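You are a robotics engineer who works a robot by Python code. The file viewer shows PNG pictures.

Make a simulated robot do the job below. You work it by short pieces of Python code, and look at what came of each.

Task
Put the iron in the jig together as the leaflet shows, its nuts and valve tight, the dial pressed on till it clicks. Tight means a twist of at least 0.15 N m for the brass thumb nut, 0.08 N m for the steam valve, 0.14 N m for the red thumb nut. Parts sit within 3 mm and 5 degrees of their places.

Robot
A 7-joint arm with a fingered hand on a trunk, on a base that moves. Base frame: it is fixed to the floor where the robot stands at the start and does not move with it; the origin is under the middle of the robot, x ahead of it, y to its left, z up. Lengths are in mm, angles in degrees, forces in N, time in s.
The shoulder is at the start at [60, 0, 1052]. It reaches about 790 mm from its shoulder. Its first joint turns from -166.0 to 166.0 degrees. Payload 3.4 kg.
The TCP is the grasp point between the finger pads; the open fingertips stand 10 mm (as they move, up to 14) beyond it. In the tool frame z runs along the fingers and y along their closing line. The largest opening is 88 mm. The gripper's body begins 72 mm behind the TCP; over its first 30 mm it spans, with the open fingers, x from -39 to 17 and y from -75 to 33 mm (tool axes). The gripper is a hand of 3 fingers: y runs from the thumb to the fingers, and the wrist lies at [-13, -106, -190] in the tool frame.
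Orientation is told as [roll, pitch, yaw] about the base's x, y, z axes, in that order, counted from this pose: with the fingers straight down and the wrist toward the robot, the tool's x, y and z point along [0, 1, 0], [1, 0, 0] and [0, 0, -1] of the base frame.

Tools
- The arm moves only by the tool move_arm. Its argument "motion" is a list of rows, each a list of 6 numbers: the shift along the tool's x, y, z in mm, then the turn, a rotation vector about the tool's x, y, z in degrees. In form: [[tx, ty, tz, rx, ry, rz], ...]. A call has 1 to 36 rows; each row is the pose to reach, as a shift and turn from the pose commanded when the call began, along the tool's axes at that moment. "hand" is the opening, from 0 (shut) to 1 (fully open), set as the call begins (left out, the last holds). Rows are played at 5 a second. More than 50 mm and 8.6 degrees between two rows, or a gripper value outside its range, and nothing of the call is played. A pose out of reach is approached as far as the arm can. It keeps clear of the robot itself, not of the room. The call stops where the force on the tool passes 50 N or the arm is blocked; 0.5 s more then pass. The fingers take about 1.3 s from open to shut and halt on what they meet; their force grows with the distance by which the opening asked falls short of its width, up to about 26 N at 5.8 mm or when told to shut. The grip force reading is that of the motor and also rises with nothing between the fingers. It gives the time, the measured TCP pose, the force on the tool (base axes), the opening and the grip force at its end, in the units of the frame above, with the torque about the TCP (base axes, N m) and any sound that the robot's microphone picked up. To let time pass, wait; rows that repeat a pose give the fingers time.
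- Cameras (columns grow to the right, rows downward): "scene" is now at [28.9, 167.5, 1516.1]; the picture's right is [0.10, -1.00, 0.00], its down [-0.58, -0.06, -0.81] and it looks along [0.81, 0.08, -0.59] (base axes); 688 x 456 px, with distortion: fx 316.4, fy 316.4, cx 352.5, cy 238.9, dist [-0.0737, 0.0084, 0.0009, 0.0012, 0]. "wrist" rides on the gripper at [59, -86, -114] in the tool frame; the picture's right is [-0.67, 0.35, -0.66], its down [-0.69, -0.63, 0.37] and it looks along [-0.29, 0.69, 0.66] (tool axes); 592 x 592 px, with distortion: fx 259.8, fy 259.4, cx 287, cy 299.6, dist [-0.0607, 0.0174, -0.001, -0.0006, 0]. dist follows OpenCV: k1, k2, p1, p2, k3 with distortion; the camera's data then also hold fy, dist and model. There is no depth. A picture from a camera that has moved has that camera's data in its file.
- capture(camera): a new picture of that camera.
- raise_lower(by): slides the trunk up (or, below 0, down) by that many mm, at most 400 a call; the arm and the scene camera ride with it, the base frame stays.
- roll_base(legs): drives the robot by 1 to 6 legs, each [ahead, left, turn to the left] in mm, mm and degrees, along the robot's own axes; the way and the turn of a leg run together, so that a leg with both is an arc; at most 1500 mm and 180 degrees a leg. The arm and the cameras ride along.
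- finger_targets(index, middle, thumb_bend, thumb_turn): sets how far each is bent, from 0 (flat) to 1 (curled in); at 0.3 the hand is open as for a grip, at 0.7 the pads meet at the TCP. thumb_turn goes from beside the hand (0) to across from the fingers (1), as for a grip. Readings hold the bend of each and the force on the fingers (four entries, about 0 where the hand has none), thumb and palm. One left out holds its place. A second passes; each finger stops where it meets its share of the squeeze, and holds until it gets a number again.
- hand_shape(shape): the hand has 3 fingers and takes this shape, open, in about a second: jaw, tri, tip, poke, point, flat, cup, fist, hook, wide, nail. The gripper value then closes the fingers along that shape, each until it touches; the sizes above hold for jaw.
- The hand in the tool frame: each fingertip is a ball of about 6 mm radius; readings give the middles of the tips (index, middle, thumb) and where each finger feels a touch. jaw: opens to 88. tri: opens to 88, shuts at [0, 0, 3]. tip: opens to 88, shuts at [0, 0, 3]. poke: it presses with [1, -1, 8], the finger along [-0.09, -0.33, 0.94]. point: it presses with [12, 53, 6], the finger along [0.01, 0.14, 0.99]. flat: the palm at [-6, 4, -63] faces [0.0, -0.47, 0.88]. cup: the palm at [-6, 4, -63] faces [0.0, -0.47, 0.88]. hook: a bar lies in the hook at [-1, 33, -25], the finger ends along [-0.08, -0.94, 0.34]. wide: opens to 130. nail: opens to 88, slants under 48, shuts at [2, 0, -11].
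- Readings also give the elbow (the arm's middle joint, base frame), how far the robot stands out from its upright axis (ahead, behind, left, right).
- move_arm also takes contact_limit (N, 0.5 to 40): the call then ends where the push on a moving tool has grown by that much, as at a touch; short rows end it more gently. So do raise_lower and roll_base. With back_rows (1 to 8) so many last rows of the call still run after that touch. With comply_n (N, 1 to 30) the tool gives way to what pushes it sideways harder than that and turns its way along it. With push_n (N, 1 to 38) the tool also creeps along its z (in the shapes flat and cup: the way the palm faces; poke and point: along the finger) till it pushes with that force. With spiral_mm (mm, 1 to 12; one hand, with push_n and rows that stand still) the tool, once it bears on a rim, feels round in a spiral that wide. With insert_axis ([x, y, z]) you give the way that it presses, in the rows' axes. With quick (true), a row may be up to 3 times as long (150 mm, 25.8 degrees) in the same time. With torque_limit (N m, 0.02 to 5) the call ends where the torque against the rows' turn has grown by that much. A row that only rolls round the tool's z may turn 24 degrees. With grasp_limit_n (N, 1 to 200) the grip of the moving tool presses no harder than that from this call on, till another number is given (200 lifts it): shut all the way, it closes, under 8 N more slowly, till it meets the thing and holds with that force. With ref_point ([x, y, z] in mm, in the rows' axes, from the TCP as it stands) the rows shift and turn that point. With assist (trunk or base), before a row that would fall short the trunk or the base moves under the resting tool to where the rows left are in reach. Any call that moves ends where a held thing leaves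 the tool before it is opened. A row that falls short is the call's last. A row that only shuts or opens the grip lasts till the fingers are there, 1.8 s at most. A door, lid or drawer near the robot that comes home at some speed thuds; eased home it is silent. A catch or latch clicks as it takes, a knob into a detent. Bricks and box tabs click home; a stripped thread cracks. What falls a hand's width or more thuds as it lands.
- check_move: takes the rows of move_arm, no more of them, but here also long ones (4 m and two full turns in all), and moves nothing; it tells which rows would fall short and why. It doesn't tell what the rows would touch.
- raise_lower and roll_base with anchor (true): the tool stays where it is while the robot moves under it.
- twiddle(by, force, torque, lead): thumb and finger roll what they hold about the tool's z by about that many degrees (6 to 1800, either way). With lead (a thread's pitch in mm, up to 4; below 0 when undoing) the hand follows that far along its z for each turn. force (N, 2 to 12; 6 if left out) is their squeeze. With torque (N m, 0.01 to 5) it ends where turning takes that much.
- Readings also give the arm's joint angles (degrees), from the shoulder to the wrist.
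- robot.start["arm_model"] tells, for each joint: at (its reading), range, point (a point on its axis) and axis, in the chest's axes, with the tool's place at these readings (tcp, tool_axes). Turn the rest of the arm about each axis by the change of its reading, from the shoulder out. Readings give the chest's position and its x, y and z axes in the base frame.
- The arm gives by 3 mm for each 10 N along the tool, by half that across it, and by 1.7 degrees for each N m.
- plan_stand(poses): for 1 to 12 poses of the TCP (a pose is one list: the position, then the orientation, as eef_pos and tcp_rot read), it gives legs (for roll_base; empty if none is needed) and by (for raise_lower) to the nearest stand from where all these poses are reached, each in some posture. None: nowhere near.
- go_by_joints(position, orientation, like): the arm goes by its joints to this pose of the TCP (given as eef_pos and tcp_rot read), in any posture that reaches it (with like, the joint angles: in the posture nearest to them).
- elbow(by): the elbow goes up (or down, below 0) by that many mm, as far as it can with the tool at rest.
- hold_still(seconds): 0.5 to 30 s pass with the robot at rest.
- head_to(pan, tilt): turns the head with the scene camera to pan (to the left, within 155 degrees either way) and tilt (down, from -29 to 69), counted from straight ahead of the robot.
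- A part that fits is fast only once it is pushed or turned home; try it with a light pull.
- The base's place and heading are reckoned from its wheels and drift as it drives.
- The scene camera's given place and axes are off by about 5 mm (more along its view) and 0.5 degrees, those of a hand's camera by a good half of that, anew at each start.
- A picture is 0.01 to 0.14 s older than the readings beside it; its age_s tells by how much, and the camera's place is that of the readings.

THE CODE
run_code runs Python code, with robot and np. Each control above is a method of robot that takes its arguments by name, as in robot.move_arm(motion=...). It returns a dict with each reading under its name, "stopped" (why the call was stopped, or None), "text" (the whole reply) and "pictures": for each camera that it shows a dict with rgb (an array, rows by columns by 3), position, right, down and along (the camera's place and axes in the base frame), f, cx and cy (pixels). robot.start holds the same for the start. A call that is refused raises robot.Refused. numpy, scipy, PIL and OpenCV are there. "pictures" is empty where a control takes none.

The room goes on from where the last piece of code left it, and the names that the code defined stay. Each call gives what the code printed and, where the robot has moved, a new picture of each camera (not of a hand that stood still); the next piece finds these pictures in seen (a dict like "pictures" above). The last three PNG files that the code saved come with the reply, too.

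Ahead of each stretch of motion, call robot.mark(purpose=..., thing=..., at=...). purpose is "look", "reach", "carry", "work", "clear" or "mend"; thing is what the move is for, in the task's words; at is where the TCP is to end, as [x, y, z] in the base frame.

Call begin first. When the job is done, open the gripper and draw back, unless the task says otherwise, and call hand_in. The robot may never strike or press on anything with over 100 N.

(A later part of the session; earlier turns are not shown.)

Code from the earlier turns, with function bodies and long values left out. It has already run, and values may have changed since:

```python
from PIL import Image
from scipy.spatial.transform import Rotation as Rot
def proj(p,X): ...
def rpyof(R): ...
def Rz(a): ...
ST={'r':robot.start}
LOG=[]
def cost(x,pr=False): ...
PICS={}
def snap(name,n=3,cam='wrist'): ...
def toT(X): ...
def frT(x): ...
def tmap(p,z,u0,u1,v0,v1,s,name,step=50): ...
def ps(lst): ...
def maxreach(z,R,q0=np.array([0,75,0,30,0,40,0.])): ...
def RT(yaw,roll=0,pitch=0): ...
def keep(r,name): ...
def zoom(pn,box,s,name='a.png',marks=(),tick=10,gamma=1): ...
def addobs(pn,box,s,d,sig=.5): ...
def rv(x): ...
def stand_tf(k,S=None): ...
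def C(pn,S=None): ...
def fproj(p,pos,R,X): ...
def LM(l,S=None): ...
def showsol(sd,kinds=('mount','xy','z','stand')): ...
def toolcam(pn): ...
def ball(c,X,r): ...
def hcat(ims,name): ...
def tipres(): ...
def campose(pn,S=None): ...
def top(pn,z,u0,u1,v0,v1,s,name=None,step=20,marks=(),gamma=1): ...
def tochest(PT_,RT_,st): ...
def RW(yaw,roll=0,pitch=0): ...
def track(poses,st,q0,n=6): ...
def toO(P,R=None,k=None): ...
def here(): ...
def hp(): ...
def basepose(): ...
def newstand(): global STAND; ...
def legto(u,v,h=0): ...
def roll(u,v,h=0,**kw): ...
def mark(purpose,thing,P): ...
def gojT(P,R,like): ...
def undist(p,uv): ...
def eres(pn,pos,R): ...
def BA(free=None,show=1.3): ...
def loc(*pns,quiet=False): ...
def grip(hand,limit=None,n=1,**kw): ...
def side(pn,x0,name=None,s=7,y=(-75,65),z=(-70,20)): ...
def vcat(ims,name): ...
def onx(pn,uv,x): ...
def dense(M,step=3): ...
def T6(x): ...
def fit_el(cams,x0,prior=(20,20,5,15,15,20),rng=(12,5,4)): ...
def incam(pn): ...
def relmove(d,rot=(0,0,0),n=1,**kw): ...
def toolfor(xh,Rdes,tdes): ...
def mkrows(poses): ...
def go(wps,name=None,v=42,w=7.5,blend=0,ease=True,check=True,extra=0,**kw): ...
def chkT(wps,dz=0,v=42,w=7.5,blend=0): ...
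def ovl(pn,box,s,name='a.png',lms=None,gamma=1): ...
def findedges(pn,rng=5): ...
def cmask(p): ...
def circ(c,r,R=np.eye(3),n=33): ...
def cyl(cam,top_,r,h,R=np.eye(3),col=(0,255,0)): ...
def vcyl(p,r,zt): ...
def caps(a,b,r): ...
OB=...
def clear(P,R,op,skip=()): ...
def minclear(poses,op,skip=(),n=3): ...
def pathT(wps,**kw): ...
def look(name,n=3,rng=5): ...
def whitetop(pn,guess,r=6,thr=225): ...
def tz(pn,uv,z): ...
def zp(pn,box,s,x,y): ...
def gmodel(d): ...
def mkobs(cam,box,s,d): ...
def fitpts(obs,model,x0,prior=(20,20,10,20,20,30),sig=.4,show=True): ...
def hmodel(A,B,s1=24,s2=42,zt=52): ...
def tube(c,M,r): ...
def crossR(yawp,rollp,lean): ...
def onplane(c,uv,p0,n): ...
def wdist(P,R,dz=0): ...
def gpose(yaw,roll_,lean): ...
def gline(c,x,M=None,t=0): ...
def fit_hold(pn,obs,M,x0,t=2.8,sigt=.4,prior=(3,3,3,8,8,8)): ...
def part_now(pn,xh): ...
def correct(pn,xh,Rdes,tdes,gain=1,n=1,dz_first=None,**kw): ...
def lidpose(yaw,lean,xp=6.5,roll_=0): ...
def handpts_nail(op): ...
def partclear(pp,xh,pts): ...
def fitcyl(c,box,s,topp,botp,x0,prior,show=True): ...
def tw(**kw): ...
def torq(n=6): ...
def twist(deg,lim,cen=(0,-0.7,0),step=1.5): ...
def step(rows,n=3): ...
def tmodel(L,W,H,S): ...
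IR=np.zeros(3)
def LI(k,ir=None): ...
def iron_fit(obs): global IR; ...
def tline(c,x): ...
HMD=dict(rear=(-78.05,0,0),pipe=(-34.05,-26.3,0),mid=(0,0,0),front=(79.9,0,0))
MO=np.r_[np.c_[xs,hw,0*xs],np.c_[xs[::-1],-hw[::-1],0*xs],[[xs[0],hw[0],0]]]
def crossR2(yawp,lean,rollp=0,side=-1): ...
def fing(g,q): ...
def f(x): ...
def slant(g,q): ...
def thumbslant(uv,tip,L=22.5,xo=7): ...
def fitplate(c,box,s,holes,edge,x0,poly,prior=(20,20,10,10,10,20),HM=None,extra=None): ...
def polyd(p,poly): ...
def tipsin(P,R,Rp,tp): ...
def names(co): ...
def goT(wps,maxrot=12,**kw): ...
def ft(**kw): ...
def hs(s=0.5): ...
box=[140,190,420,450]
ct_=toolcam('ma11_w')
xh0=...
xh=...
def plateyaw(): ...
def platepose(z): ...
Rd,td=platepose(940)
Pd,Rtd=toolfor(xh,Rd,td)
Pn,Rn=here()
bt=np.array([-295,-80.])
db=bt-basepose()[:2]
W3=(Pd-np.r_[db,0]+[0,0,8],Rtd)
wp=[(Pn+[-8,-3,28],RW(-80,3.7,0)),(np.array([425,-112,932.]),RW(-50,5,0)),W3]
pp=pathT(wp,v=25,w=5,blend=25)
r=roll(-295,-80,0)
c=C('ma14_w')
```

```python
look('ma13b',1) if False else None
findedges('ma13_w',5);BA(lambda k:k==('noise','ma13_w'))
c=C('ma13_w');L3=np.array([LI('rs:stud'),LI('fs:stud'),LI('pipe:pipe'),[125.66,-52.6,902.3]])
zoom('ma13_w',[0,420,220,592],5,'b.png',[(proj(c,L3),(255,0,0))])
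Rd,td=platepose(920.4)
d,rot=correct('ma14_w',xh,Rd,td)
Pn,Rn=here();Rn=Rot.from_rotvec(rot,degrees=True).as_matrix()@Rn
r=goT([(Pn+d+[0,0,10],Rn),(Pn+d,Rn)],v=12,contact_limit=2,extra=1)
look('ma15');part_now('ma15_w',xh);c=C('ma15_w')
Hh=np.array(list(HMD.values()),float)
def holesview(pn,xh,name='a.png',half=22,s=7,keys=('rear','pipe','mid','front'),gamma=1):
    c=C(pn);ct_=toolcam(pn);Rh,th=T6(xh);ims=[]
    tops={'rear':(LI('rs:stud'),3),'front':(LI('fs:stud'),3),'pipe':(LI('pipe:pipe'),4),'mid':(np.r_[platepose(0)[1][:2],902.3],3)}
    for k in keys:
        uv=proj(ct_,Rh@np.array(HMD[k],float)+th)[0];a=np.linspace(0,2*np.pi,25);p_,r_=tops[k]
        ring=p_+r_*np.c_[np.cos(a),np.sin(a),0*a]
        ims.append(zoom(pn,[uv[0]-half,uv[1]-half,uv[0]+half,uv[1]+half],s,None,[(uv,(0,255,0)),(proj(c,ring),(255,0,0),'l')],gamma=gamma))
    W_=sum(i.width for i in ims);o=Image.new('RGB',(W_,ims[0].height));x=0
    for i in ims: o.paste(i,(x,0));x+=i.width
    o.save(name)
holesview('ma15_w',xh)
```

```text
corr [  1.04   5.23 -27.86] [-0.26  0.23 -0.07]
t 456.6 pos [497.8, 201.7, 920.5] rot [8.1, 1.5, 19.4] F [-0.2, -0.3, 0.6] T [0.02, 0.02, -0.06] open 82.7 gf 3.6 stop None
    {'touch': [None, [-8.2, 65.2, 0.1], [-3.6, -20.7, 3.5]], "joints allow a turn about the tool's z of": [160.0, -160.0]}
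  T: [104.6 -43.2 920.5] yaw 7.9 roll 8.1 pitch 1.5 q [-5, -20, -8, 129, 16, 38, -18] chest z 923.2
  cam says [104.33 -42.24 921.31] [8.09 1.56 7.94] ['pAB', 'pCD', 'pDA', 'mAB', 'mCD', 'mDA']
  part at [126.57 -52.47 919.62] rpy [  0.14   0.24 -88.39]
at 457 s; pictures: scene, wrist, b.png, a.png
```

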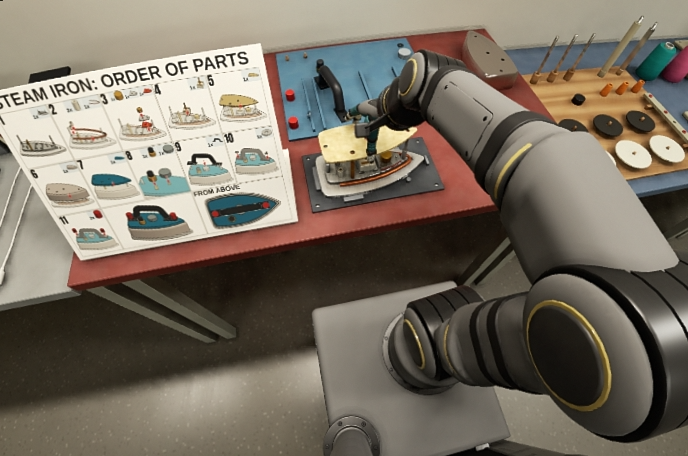

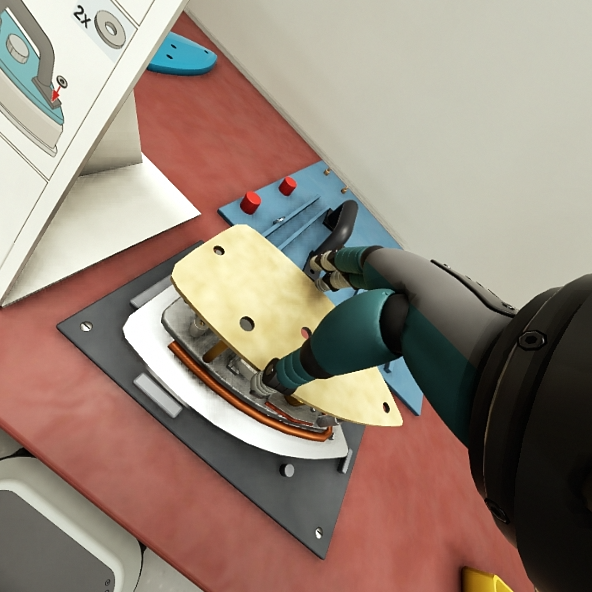

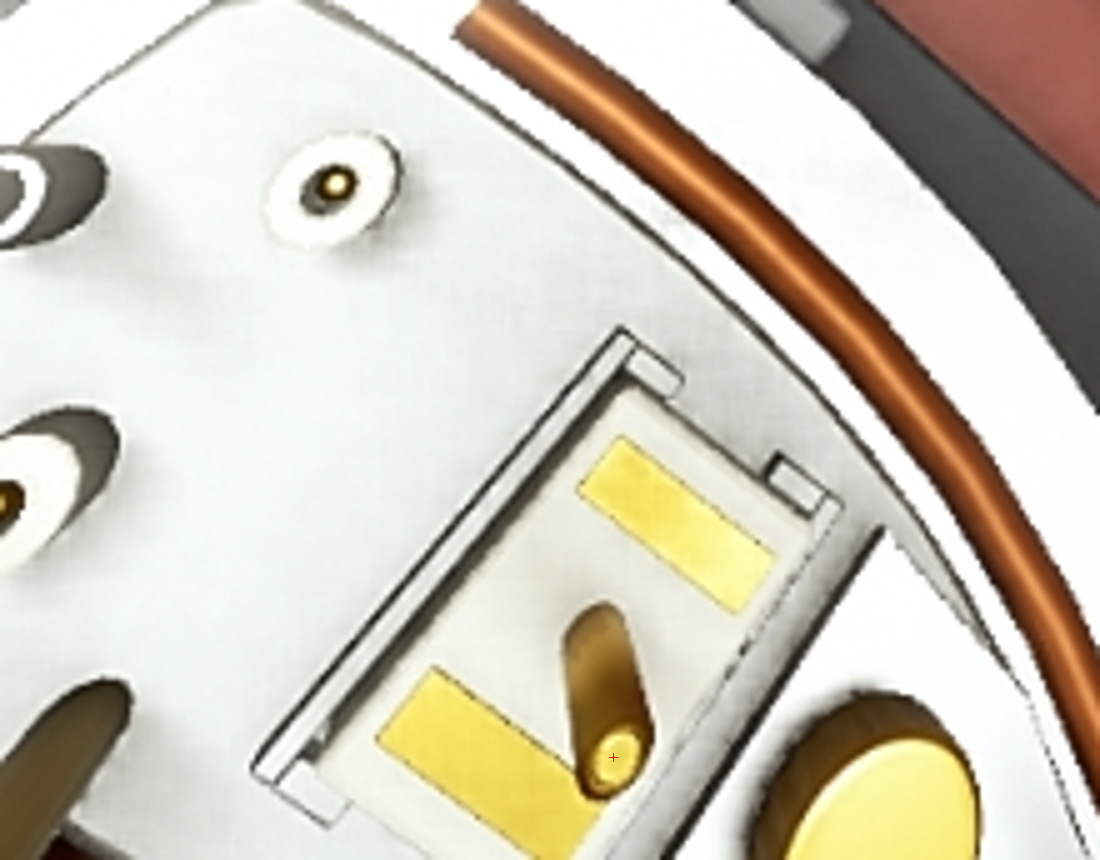

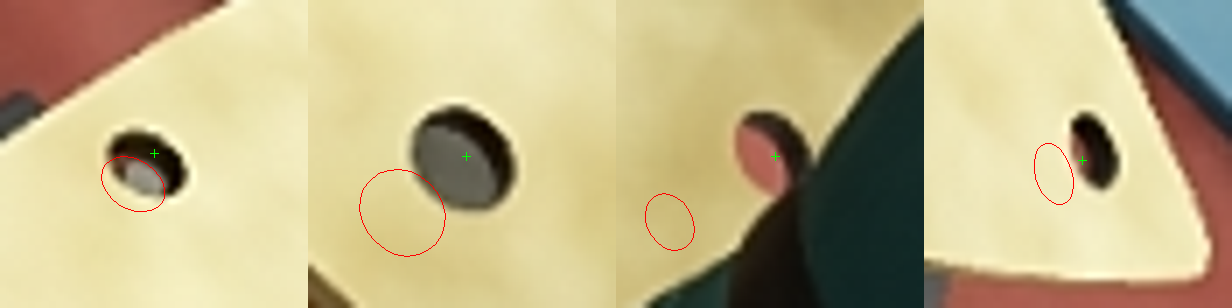

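```python
from scipy.ndimage import label as _label
def blob(pn,uv,half=9,thr=0.5,chan=None):
    """centroid of what differs from the plate colour round uv"""
    a=PICS[pn]['rgb'].astype(float);u0,v0=int(round(uv[0])),int(round(uv[1]));w=a[v0-half:v0+half+1,u0-half:u0+half+1]
    ring=np.r_[w[0],w[-1],w[:,0],w[:,-1]];bg=np.median(ring,0);dv=np.linalg.norm(w-bg,axis=2);ref=np.percentile(dv[half-2:half+3,half-2:half+3],20)
    wt=np.clip((dv/ref-0.25)/0.5,0,1);lab,_=_label(wt>0.1);wt*=lab==lab[half,half];yy,xx=np.mgrid[-half:half+1,-half:half+1]
    return np.array([u0+(wt*xx).sum()/wt.sum(),v0+(wt*yy).sum()/wt.sum()]),wt.sum()
for pn in('ma12_w','ma13_w','ma14_w','ma15_w'):
    Rh,th=T6(xh);print(pn,[(k,blob(pn,proj(ct_,Rh@np.array(HMD[k],float)+th)[0],10 if k=='pipe' else 8)[0].round(2)) for k in('rear','pipe','front')])
print([(Rh.T@(np.array(t)-th)).round(1) for t in ST['r']['touch'][1:]])
zoom('ma15_w',box,4,'a.png',[(proj(ct_,MO@Rh.T+th),(255,0,0),'l')])
```

```text
ma12_w [('rear', array([220.01, 248.5 ])), ('pipe', array([246.02, 324.07])), ('front', array([384.15, 408.09]))]
ma13_w [('rear', array([219.32, 248.56])), ('pipe', array([247.03, 323.04])), ('front', array([383.68, 407.39]))]
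ma14_w [('rear', array([219.28, 248.67])), ('pipe', array([246.99, 322.66])), ('front', array([383.73, 407.42]))]
ma15_w [('rear', array([218.44, 249.75])), ('pipe', array([246.67, 323.36])), ('front', array([385.92, 407.9 ]))]
[array([-10. ,  43.7,  -1.5]), array([ -5.5, -42.3,  -1.6])]
at 457 s; pictures: a.png
```

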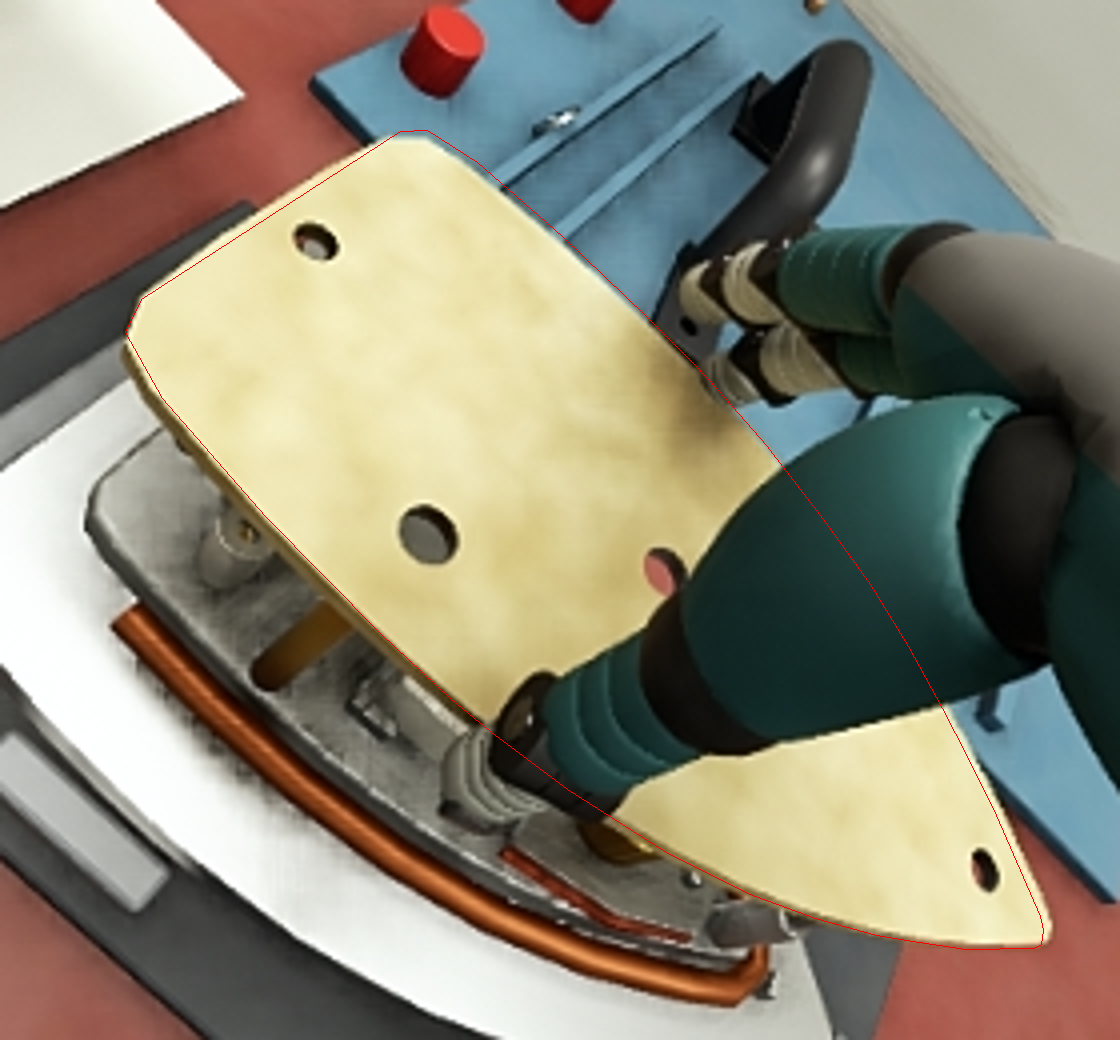

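```python
def uv2z(uv,s,box): return ((uv[0]-box[0]+.5)*s-.5,(uv[1]-box[1]+.5)*s-.5)
def hwM(x): return np.interp(x,MO[:16,0],MO[:16,1])
def mica_fit(pn,x0,edge=(),prior=(2,2,2,2,3,2)):
    Rh,th=T6(x0);ho={k:uv2z(blob(pn,proj(ct_,Rh@np.array(HMD[k],float)+th)[0],10 if k=='pipe' else 8)[0],4,box) for k in('rear','pipe','front')}
    tc=ST['r'].get('touch')
    def ex_(R_,t_):
        a=R_.T@(np.array(tc[1])-t_);b=R_.T@(np.array(tc[2])-t_);return [(a[1]-hwM(a[0])+b[1]+hwM(b[0]))/2/.6,(a[2]+1.2)/1.0,(b[2]+1.2)/1.0]
    return fitplate(ct_,box,4,ho,edge,x0,MO,prior=prior,extra=ex_ if tc and tc[1] and tc[2] else None)
def holeerr(pn,xh):
    R_,t_=part_now(pn,xh)
    for k,p_ in (('rear',LI('rs:stud')),('front',LI('fs:stud')),('pipe',LI('pipe:pipe')),('mid',np.r_[platepose(0)[1][:2],902.3])): print('   ',k,(R_@np.array(HMD[k],float)+t_-p_).round(2))
xh=mica_fit('ma15_w',xh,[(410,136),(520,209),(620,297),(770,455),(131,318),(950,946),(1051,932),(988,785)])
holeerr('ma15_w',xh)
```

```text
plate [ -13.1    20.59   -0.75 -177.82    8.69 -173.68] res [ 0.1  0.3 -0.1 -0.2 -0.4  0.1  0.3 -0.3 -0.  -0.7  0.2  0.5 -0.2  0.1  1.   0.2 -0.7] sd [0.15 0.25 0.27 0.44 0.2  0.2 ]
  part at [126.49 -52.35 919.65] rpy [ -0.25  -0.82 -88.29]
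    rear [0.57 0.22 2.68]
    front [1.1  0.29 4.94]
    pipe [ 0.71  0.11 11.16]
    mid [ 0.83  0.25 17.35]
at 457 s; pictures: none, as the robot has not moved
```

```python
Rd,td=platepose(920.0)
d,rot=correct('ma15_w',xh,Rd,td)
r=relmove(d,rot,n=1,extra=1)
look('ma16');xh=mica_fit('ma16_w',xh);holeerr('ma16_w',xh);holesview('ma16_w',xh)
```

```text
corr [-0.8  -0.21  0.41] [ 0.83 -0.23 -0.19]
t 457.4 pos [498.1, 201.7, 920.9] rot [8.5, 1.3, 19.4] F [0.3, -0.1, -1.9] T [-0.02, 0.03, -0.02] open 82.7 gf 4.2 stop None
    {'touch': [None, [-8.9, 64.7, -0.5], [-2.8, -20.2, 3.7]], "joints allow a turn about the tool's z of": [170.0, -160.0]}
  T: [104.9 -43.3 920.9] yaw 7.9 roll 8.5 pitch 1.3 q [-6, -21, -8, 129, 17, 38, -18] chest z 923.2
  cam says [103.48 -42.57 922.11] [8.45 1.34 7.94] ['pAB', 'pCD', 'pDA', 'mAB', 'mCD', 'mDA']
plate [ -13.17   21.09   -0.48 -177.18    8.43 -173.92] res [ 0.1 -0.1 -0.1  0.1  0.1 -0.1  0.4  0.4  0. ] sd [0.16 0.27 0.3  0.69 0.24 0.21]
  part at [126.14 -52.63 920.16] rpy [  0.59  -0.17 -88.08]
    rear [-0.08 -0.06  4.08]
    front [1.03 0.01 4.54]
    pipe [ 0.23 -0.27 11.67]
    mid [ 0.47 -0.03 17.86]
at 457 s; pictures: scene, wrist, a.png
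```

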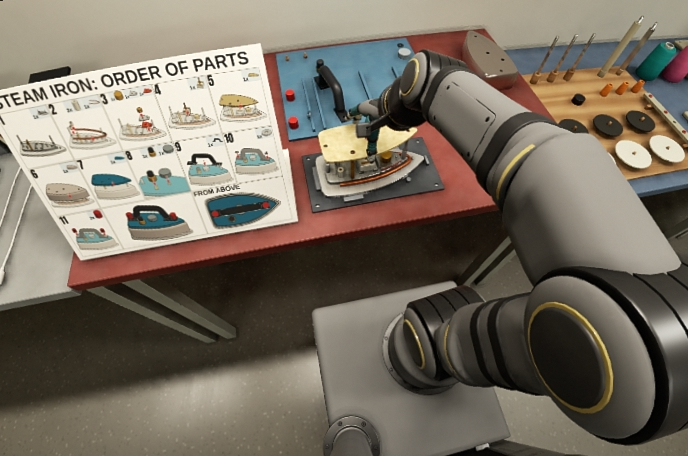

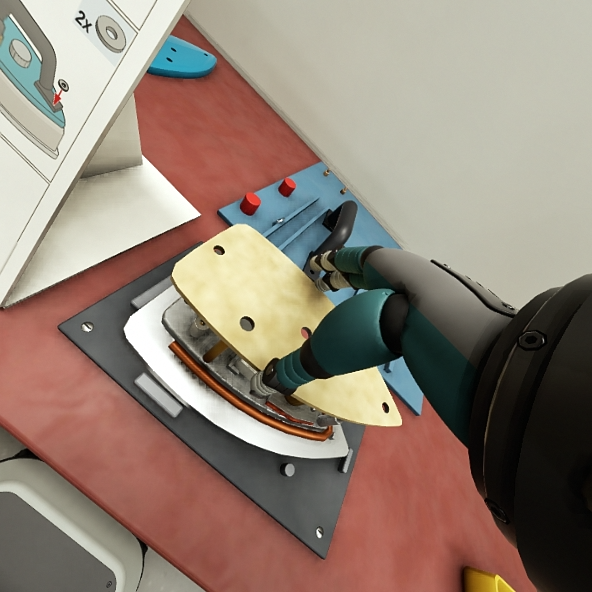

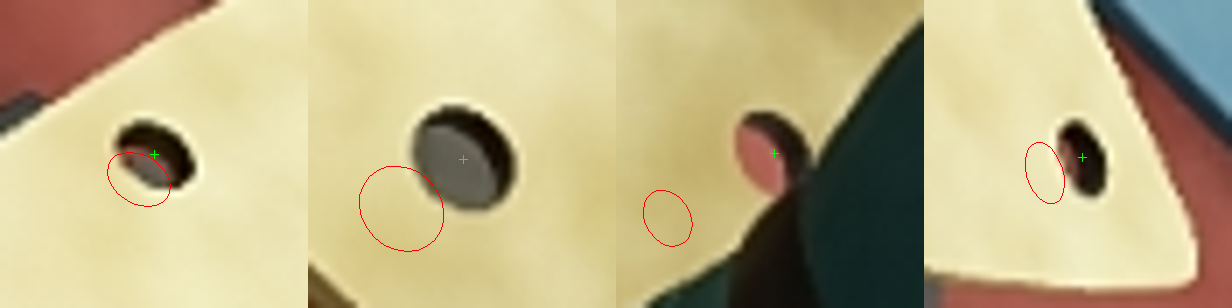

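```python
def ringT(p,r_,z=None,n=25):
    a=np.linspace(0,2*np.pi,n);p=np.array(p,float)
    if z is not None: p=np.r_[p[:2],z]
    return p+r_*np.c_[np.cos(a),np.sin(a),0*a]
c=C('ma14_w');fs_=LI('fs:stud');rs_=LI('rs:stud');pp_=LI('pipe:pipe')
mk=[(proj(c,ringT(fs_,5,z)),(255,0,0),'l') for z in(848.5,872.3)]+[(proj(c,ringT(fs_,3,z)),(0,255,0),'l') for z in(872.3,890)]+[(proj(c,ringT(rs_,5,z)),(255,0,0),'l') for z in(848.5,872.3)]+[(proj(c,ringT(pp_,4,z)),(255,0,0),'l') for z in(848.5,908.1)]
a_=zoom('ma14_w',[280,390,350,450],10,None,mk);b_=zoom('ma14_w',[155,280,235,375],7,None,mk)
o=Image.new('RGB',(a_.width+b_.width,max(a_.height,b_.height)));o.paste(a_,(0,0));o.paste(b_,(a_.width,0));o.save('a.png')
```

```text
at 457 s; pictures: a.png
```

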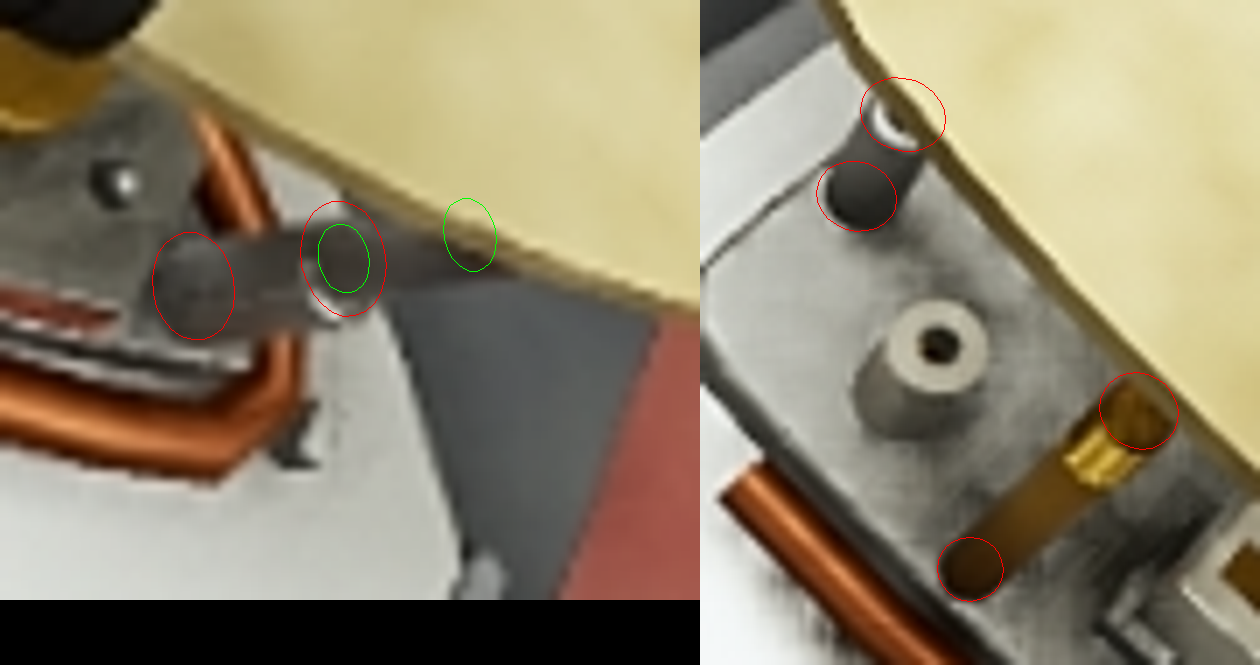

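```python
IR=IR+np.array([-0.3,0,-0.22])
Rd,td=platepose(919.2)
d,rot=correct('ma16_w',xh,Rd,td);rot[:2]*=0.5
r=relmove(d,rot,n=1,extra=1)
look('ma17');xh=mica_fit('ma17_w',xh,[(410,136),(520,209),(620,297),(770,455),(131,318),(950,946),(1051,932),(988,785)]);holeerr('ma17_w',xh);holesview('ma17_w',xh)
```

```text
corr [-0.64  0.27 -0.7 ] [ 0.15  0.59 -0.62]
t 457.9 pos [495.1, 201.2, 922.1] rot [8.6, 1.9, 18.5] F [0.6, 0.0, -0.8] T [0.02, 0.0, 0.0] open 82.7 gf 4.5 stop None
    {'touch': [None, [-8.6, 65.1, -0.3], [-2.5, -20.7, 3.7]], "joints allow a turn about the tool's z of": [170.0, -160.0]}
  T: [101.8 -43.2 922.1] yaw 7.0 roll 8.6 pitch 1.9 q [-5, -21, -7, 129, 16, 38, -17] chest z 923.2
  cam says [102.59 -43.06 922.02] [8.66 1.82 7.07] ['pAB', 'pCD', 'pDA', 'mAB', 'mDA']
plate [ -13.22   21.07   -0.17 -178.02    7.74 -173.76] res [-0.4  1.2 -0.2 -0.6  1.9  0.8 -1.  -1.2 -0.3 -0.   0.6  0.7  3.7  2.6  0.2  1.1 -0.3] sd [0.18 0.29 0.39 0.47 0.39 0.24]
  part at [125.05 -53.47 919.53] rpy [ -0.77   0.67 -89.14]
    rear [ 0.28 -0.87  4.58]
    front [-0.94 -0.86  2.75]
    pipe [-0.07 -0.72 12.16]
    mid [-0.32 -0.87 17.23]
at 458 s; pictures: scene, wrist, a.png
```

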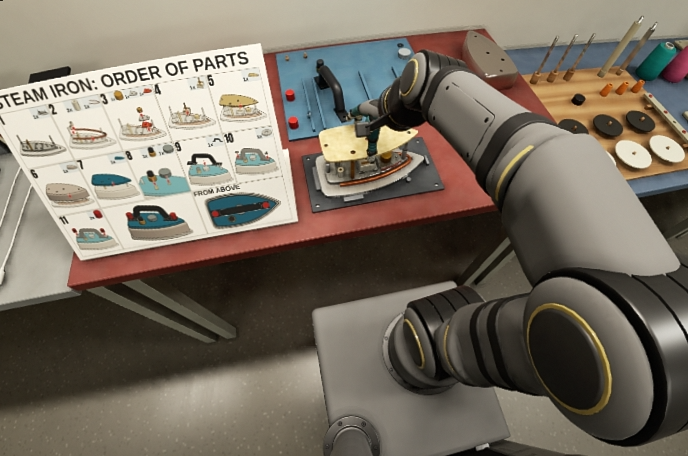

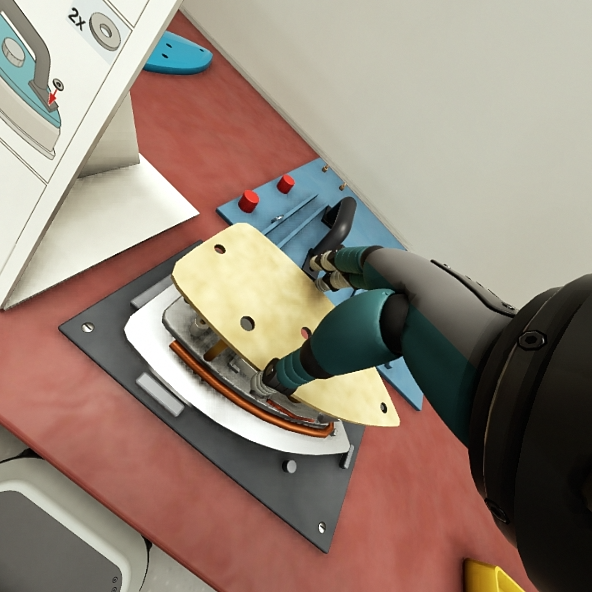

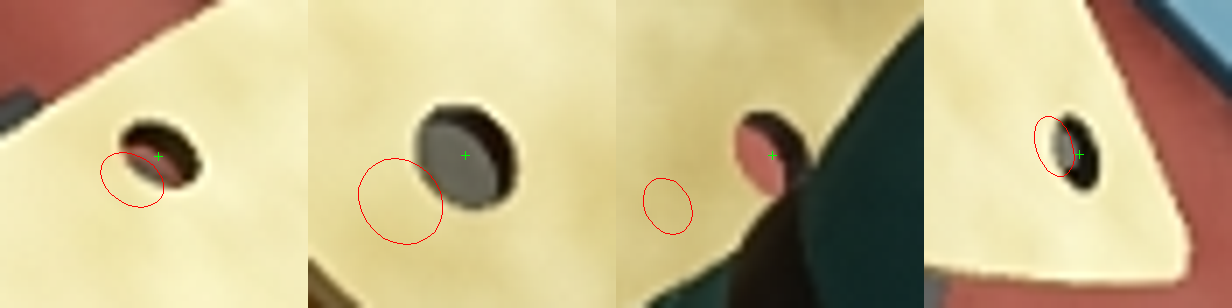

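```python
r=relmove([-0.2,0.6,-4],[0,0,0.15],n=4,contact_limit=1.5,extra=1)
look('ma18');xh=mica_fit('ma18_w',xh);holeerr('ma18_w',xh);holesview('ma18_w',xh)
```

```text
t 459.4 pos [495.5, 200.4, 918.7] rot [8.6, 1.8, 18.4] F [0.0, -0.2, -1.7] T [-0.01, 0.0, 0.03] open 82.7 gf 4.9 stop None
    {'touch': [None, [-8.3, 65.5, 0.2], [-3.6, -20.6, 4.4]], "joints allow a turn about the tool's z of": [170.0, -170.0]}
  T: [102.  -44.  918.7] yaw 6.9 roll 8.6 pitch 1.8 q [-5, -20, -7, 130, 16, 38, -17] chest z 923.2
  cam says [102.75 -42.05 917.83] [8.72 1.79 6.97] ['pAB', 'pCD', 'pDA', 'mAB', 'mDA']
plate [ -13.42   21.41   -0.31 -176.61    7.73 -173.79] res [-0.3  0.3  0.3 -0.3 -0.2  0.1 -0.1 -0.5 -0.2] sd [0.17 0.27 0.31 0.73 0.25 0.22]
  part at [125.55 -52.67 915.43] rpy [  0.67   0.75 -89.2 ]
    rear [ 0.88 -0.08  0.6 ]
    front [-0.52 -0.06 -1.46]
    pipe [0.48 0.12 7.45]
    mid [ 0.19 -0.07 13.13]
at 459 s; pictures: scene, wrist, a.png
```

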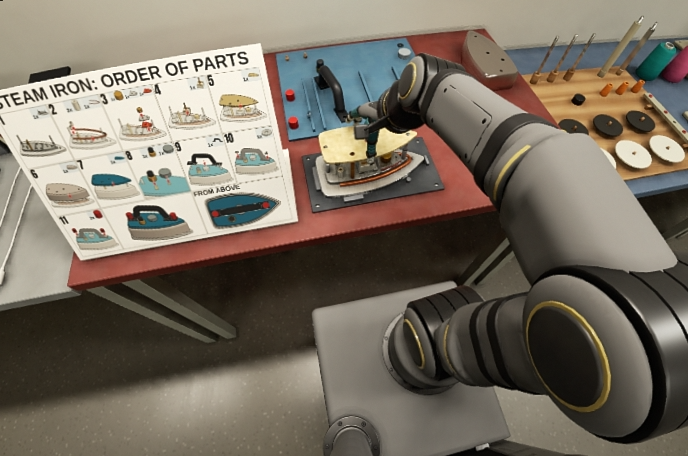

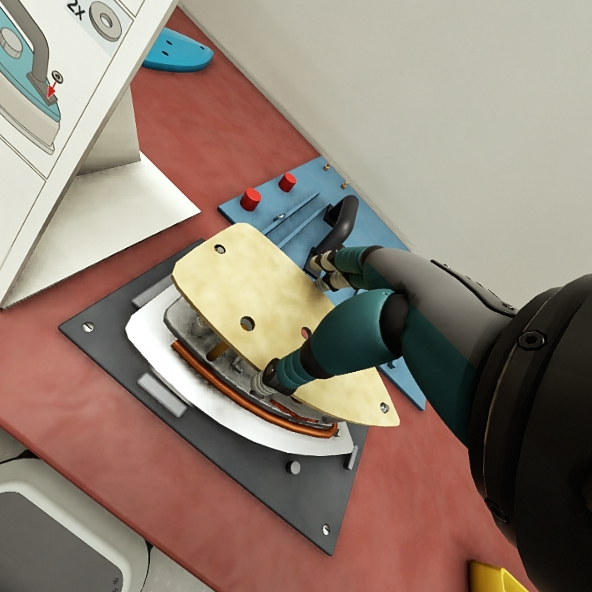

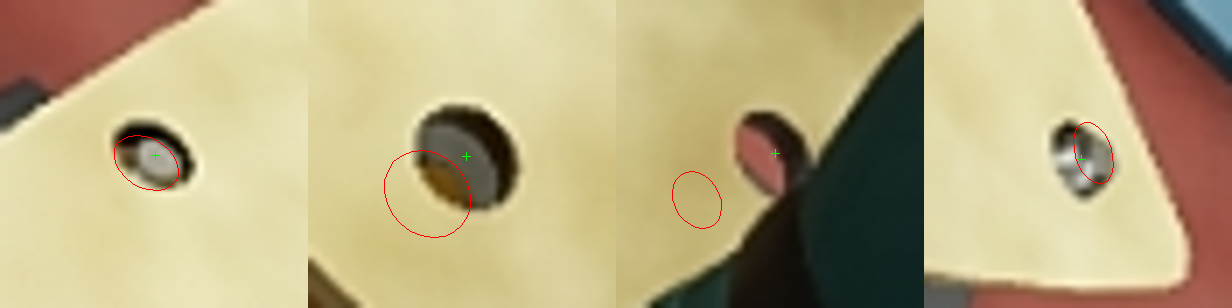

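```python
r=relmove([0,0,-17],[-0.5,0,0.3],n=9,contact_limit=1.5,extra=1)
look('ma19');holeerr('ma19_w',xh);holesview('ma19_w',xh)
```

```text
t 461.9 pos [495.1, 201.8, 900.9] rot [8.1, 1.9, 18.9] F [-0.6, -0.1, -0.4] T [-0.03, 0.01, -0.06] open 82.6 gf 4.4 stop None
    {'touch': [None, [-8.1, 65.7, 0.3], [-2.6, -20.4, 4.2]], "joints allow a turn about the tool's z of": [170.0, -160.0]}
  T: [101.9 -42.6 900.9] yaw 7.4 roll 8.1 pitch 1.9 q [-6, -19, -8, 132, 17, 35, -19] chest z 923.2
  cam says [102.21 -41.9  900.44] [8.12 1.97 7.41] ['pAB', 'pCD', 'pDA', 'mAB', 'mDA']
  part at [125.1  -52.36 898.11] rpy [  0.55   0.14 -88.75]
    rear [ -0.19   0.23 -17.55]
    front [ -0.35   0.25 -17.93]
    pipe [ -0.25   0.21 -10.18]
    mid [-0.27  0.24 -4.19]
at 462 s; pictures: scene, wrist, a.png
```

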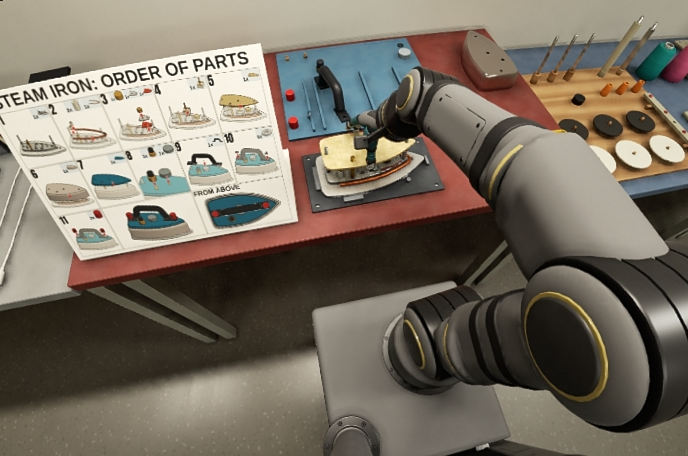

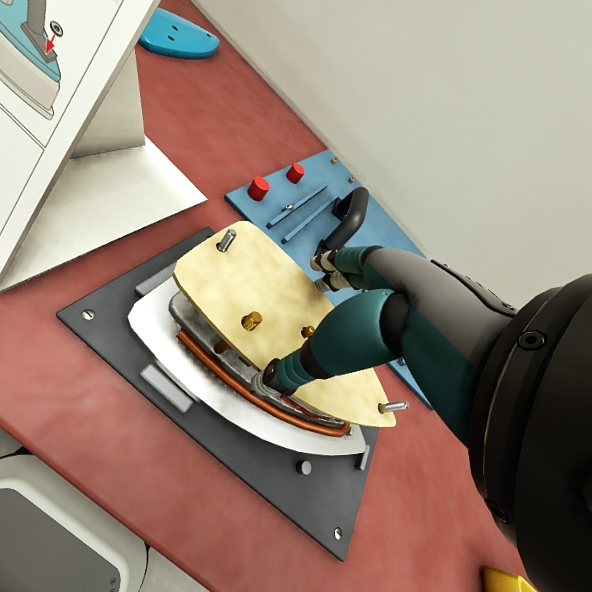

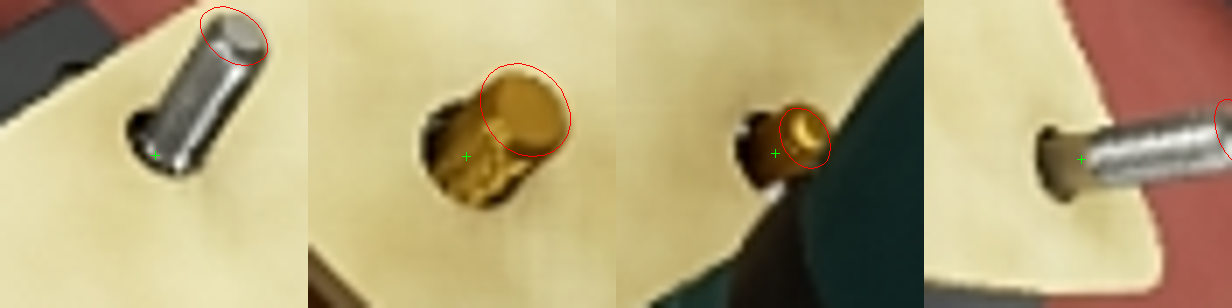

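```python
r=relmove([0,0,-24],[-0.3,0,0],n=10,contact_limit=1.5,extra=1)
look('ma20');holeerr('ma20_w',xh);zoom('ma20_w',[110,190,460,480],3,'a.png',[(proj(ct_,MO@T6(xh)[0].T+T6(xh)[1]),(255,0,0),'l')])
```

```text
t 464.7 pos [495.8, 202.0, 879.5] rot [8.1, 2.0, 18.9] F [0.7, 0.3, 0.6] T [-0.02, -0.01, -0.06] open 82.7 gf 4.5 stop stopped in row 11: the force on the tool changed by as much as was asked; the commanded pose now lies on the row's line, as far along as the tool got
    {'touch': [None, [-7.9, 64.8, -0.8], [-2.9, -20.9, 3.4]], "joints allow a turn about the tool's z of": [170.0, -160.0], 'stopped in row 11': "the force on the tool changed by as much as was asked; the commanded pose now lies on the row's line, as far along as the tool got"}
  T: [102.7 -42.5 879.5] yaw 7.4 roll 8.1 pitch 2.0 q [-7, -18, -9, 135, 19, 30, -21] chest z 923.2
  cam says [102.55 -41.69 878.94] [8.14 1.9  7.4 ] ['pAB', 'pBC', 'pCD', 'pDA', 'mAB', 'mDA']
  part at [125.44 -52.15 876.64] rpy [  0.62   0.17 -88.76]
    rear [  0.16   0.44 -38.99]
    front [ -0.01   0.46 -39.44]
    pipe [  0.1    0.42 -31.67]
    mid [  0.07   0.45 -25.66]
at 465 s; pictures: scene, wrist, a.png
```

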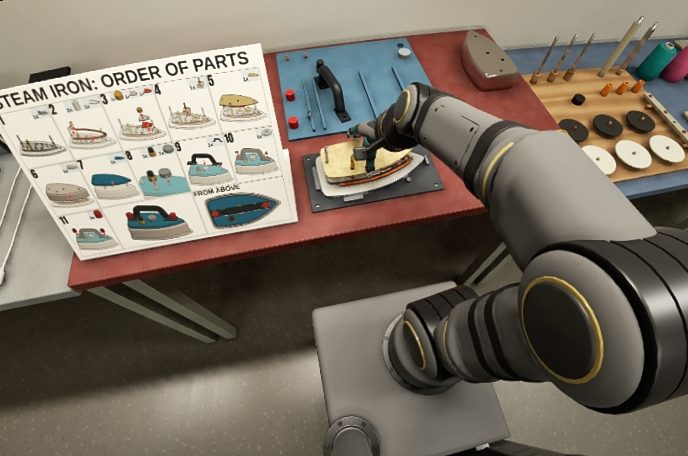

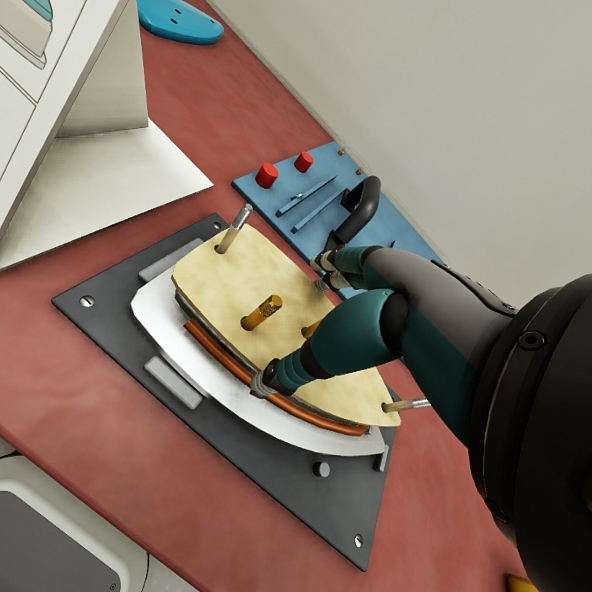

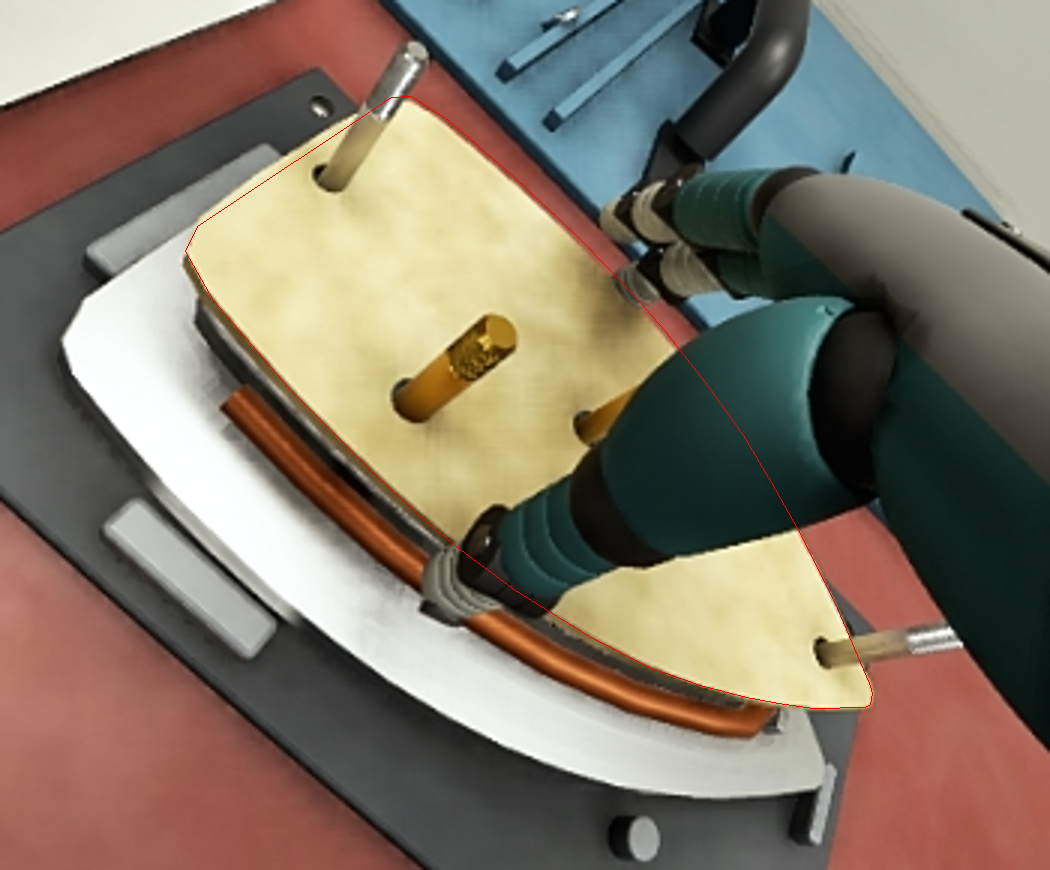

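```python
Pn,Rn=here()
mark('clear','mica shield',Pn+[0,0,70])
r=ft(middle=0.06,thumb_bend=0.3)
snap('ma21',2)
print(minclear([(Pn+[0,0,z],Rn) for z in range(0,70,10)],130))
zoom('ma21_w',[110,190,460,480],3,'a.png')
```

```text
t 466.0 pos [495.9, 202.2, 879.3] rot [8.1, 2.0, 19.0] F [0.4, 0.0, -0.4] T [-0.01, -0.03, 0.0] open 96.5 gf 0.0 stop None
    {'mean force': [0.16, -0.2, 0.12]}
   [[8.7, 69.8, -9.8], [-8.9, 78.5, -6.7], [1.1, -40.1, 3.9]] [0.12, 0.09, 0.33, 1.0] [0.0, 0.0, 0.0, 0.0, 0.0, 0.0]
[('shaft', 19.5), ('pipe', 27.6), ('slB', 38.6)]
at 466 s; pictures: scene, wrist, a.png
```

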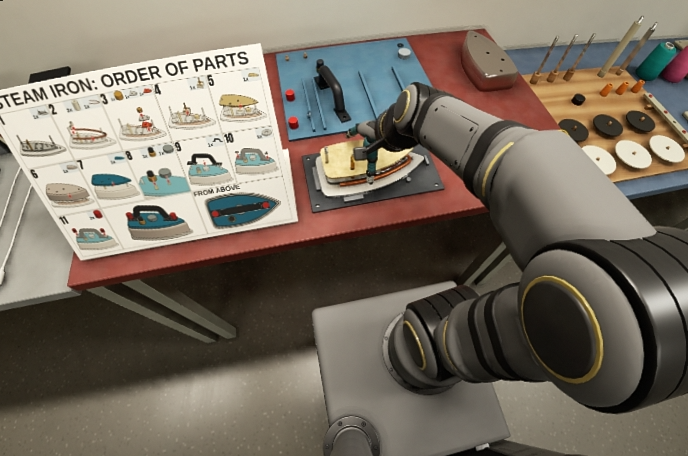

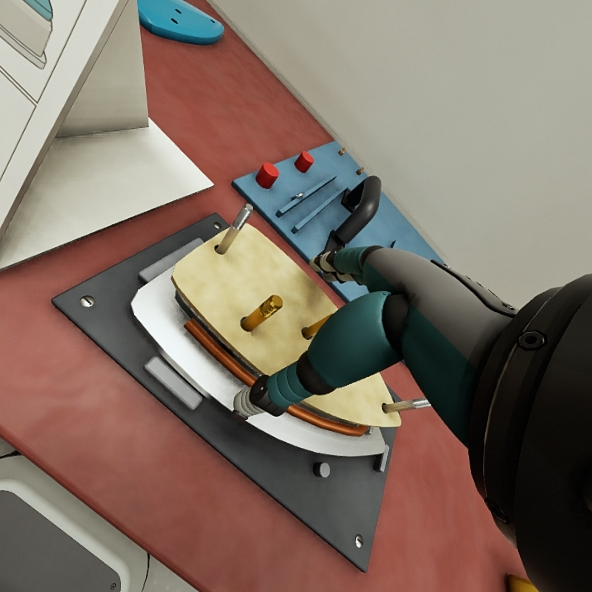

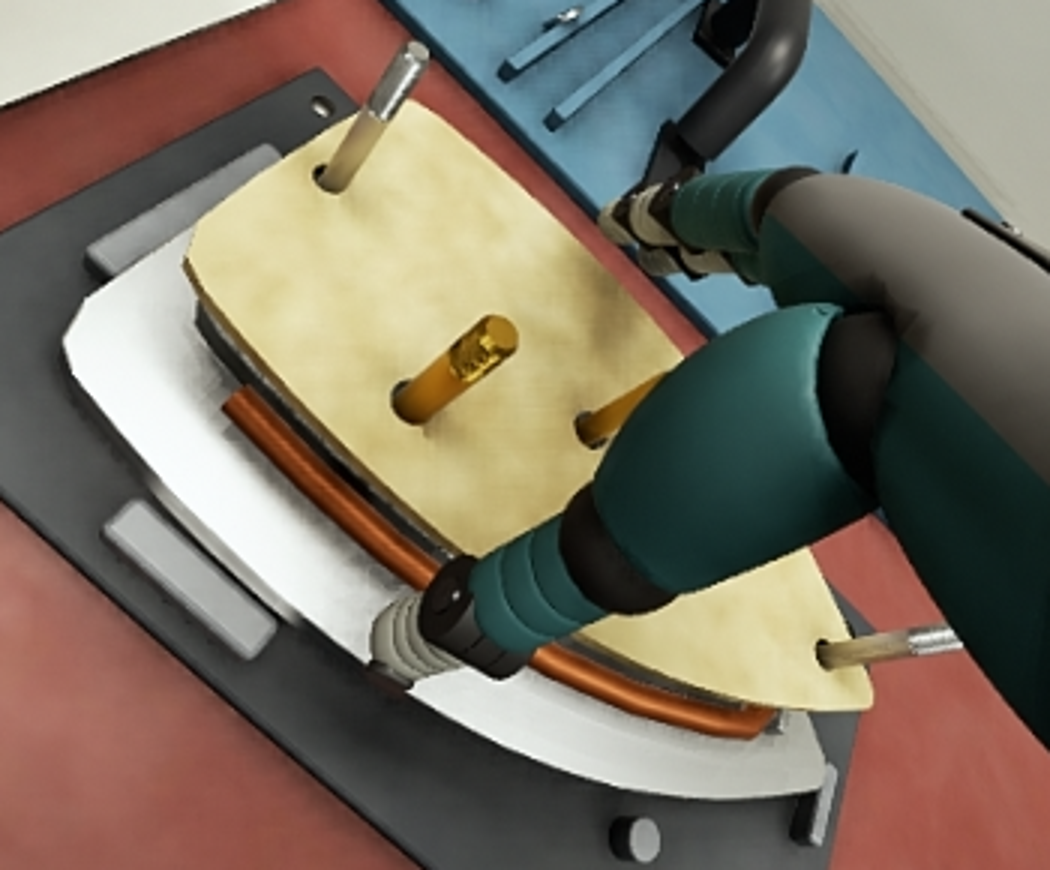

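```python
names_=['ma0_w','ma1_w','ma5_w','ma21_w','ma19_w','t6_w']
bx_=[205,330,345,460]
ims=[zoom(n_,bx_,4,None,gamma=0.55) for n_ in names_]
o=Image.new('RGB',(ims[0].width*3,ims[0].height*2))
for i,im in enumerate(ims): o.paste(im,((i%3)*im.width,(i//3)*im.height))
o.save('a.png')
print([ (n_,[k for k in PICS[n_] if k not in('rgb',)]) for n_ in names_[:1]])
for l in LOG[-45:]: print(l['time'],l['fingertips'][2],end=' | ')
zoom('ma9_w',[340,150,470,280],8,'b.png',gamma=0.8)
zoom('ma13_s',[470,45,570,140],10,'c.png',gamma=0.8)
```

```text
[('ma0_w', ['position', 'right', 'down', 'along', 'f', 'cx', 'cy', 'fy', 'dist', 'model', 'age_s', 'P', 'R', 'base', 'tips', 'stand'])]
397.7 [-0.6, -31.9, 2.8] | 399.2 [-0.6, -31.9, 2.8] | 400.1 [47.2, 31.1, -27.9] | 404.4 [45.1, 33.9, -29.1] | 406.9 [45.1, 33.9, -29.1] | 408.5 [40.8, -48.8, -6.3] | 409.0 [14.9, -52.0, -0.8] | 409.9 [-0.3, -70.5, -11.9] | 411.1 [1.7, -54.7, -2.3] | 412.5 [-0.5, -57.7, -3.0] | 414.7 [-0.3, -50.6, 1.5] | 416.2 [0.8, -36.0, 4.8] | 419.9 [0.5, -45.8, 2.8] | 420.8 [47.8, 30.2, -26.6] | 422.0 [45.8, 34.4, -28.9] | 423.4 [45.8, 34.4, -28.9] | 424.3 [45.4, 34.4, -29.7] | 425.7 [54.6, -41.4, -11.9] | 427.2 [0.5, -48.5, 2.5] | 430.9 [-0.3, -47.8, 1.0] | 434.2 [0.4, -47.2, 1.7] | 435.6 [0.4, -47.2, 1.7] | 436.6 [0.4, -47.7, 2.0] | 437.7 [-3.6, -49.7, 1.1] | 438.2 [-2.2, -49.4, 0.8] | 439.2 [-2.5, -50.8, 0.1] | 439.7 [-2.5, -50.8, 0.1] | 440.3 [-1.9, -47.2, 1.6] | 441.3 [-2.4, -50.9, 0.5] | 441.8 [-2.4, -50.9, 0.5] | 443.3 [-2.4, -50.9, 0.5] | 444.7 [-3.9, -28.2, 5.2] | 445.2 [-1.6, -25.8, 4.7] | 446.9 [-3.5, -24.9, 5.6] | 447.4 [-1.9, -26.3, 5.5] | 448.9 [-2.6, -25.6, 5.3] | 453.4 [-2.6, -25.6, 5.3] | 455.0 [-2.6, -25.6, 5.3] | 456.6 [-2.6, -25.6, 5.3] | 457.4 [-2.6, -25.6, 5.3] | 457.9 [-2.6, -25.6, 5.3] | 459.4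 [-2.6, -25.6, 5.3] | 461.9 [-2.6, -25.6, 5.3] | 464.7 [-2.6, -25.6, 5.3] | 466.0 [1.1, -40.1, 3.9] |
at 466 s; pictures: a.png, b.png, c.png
```

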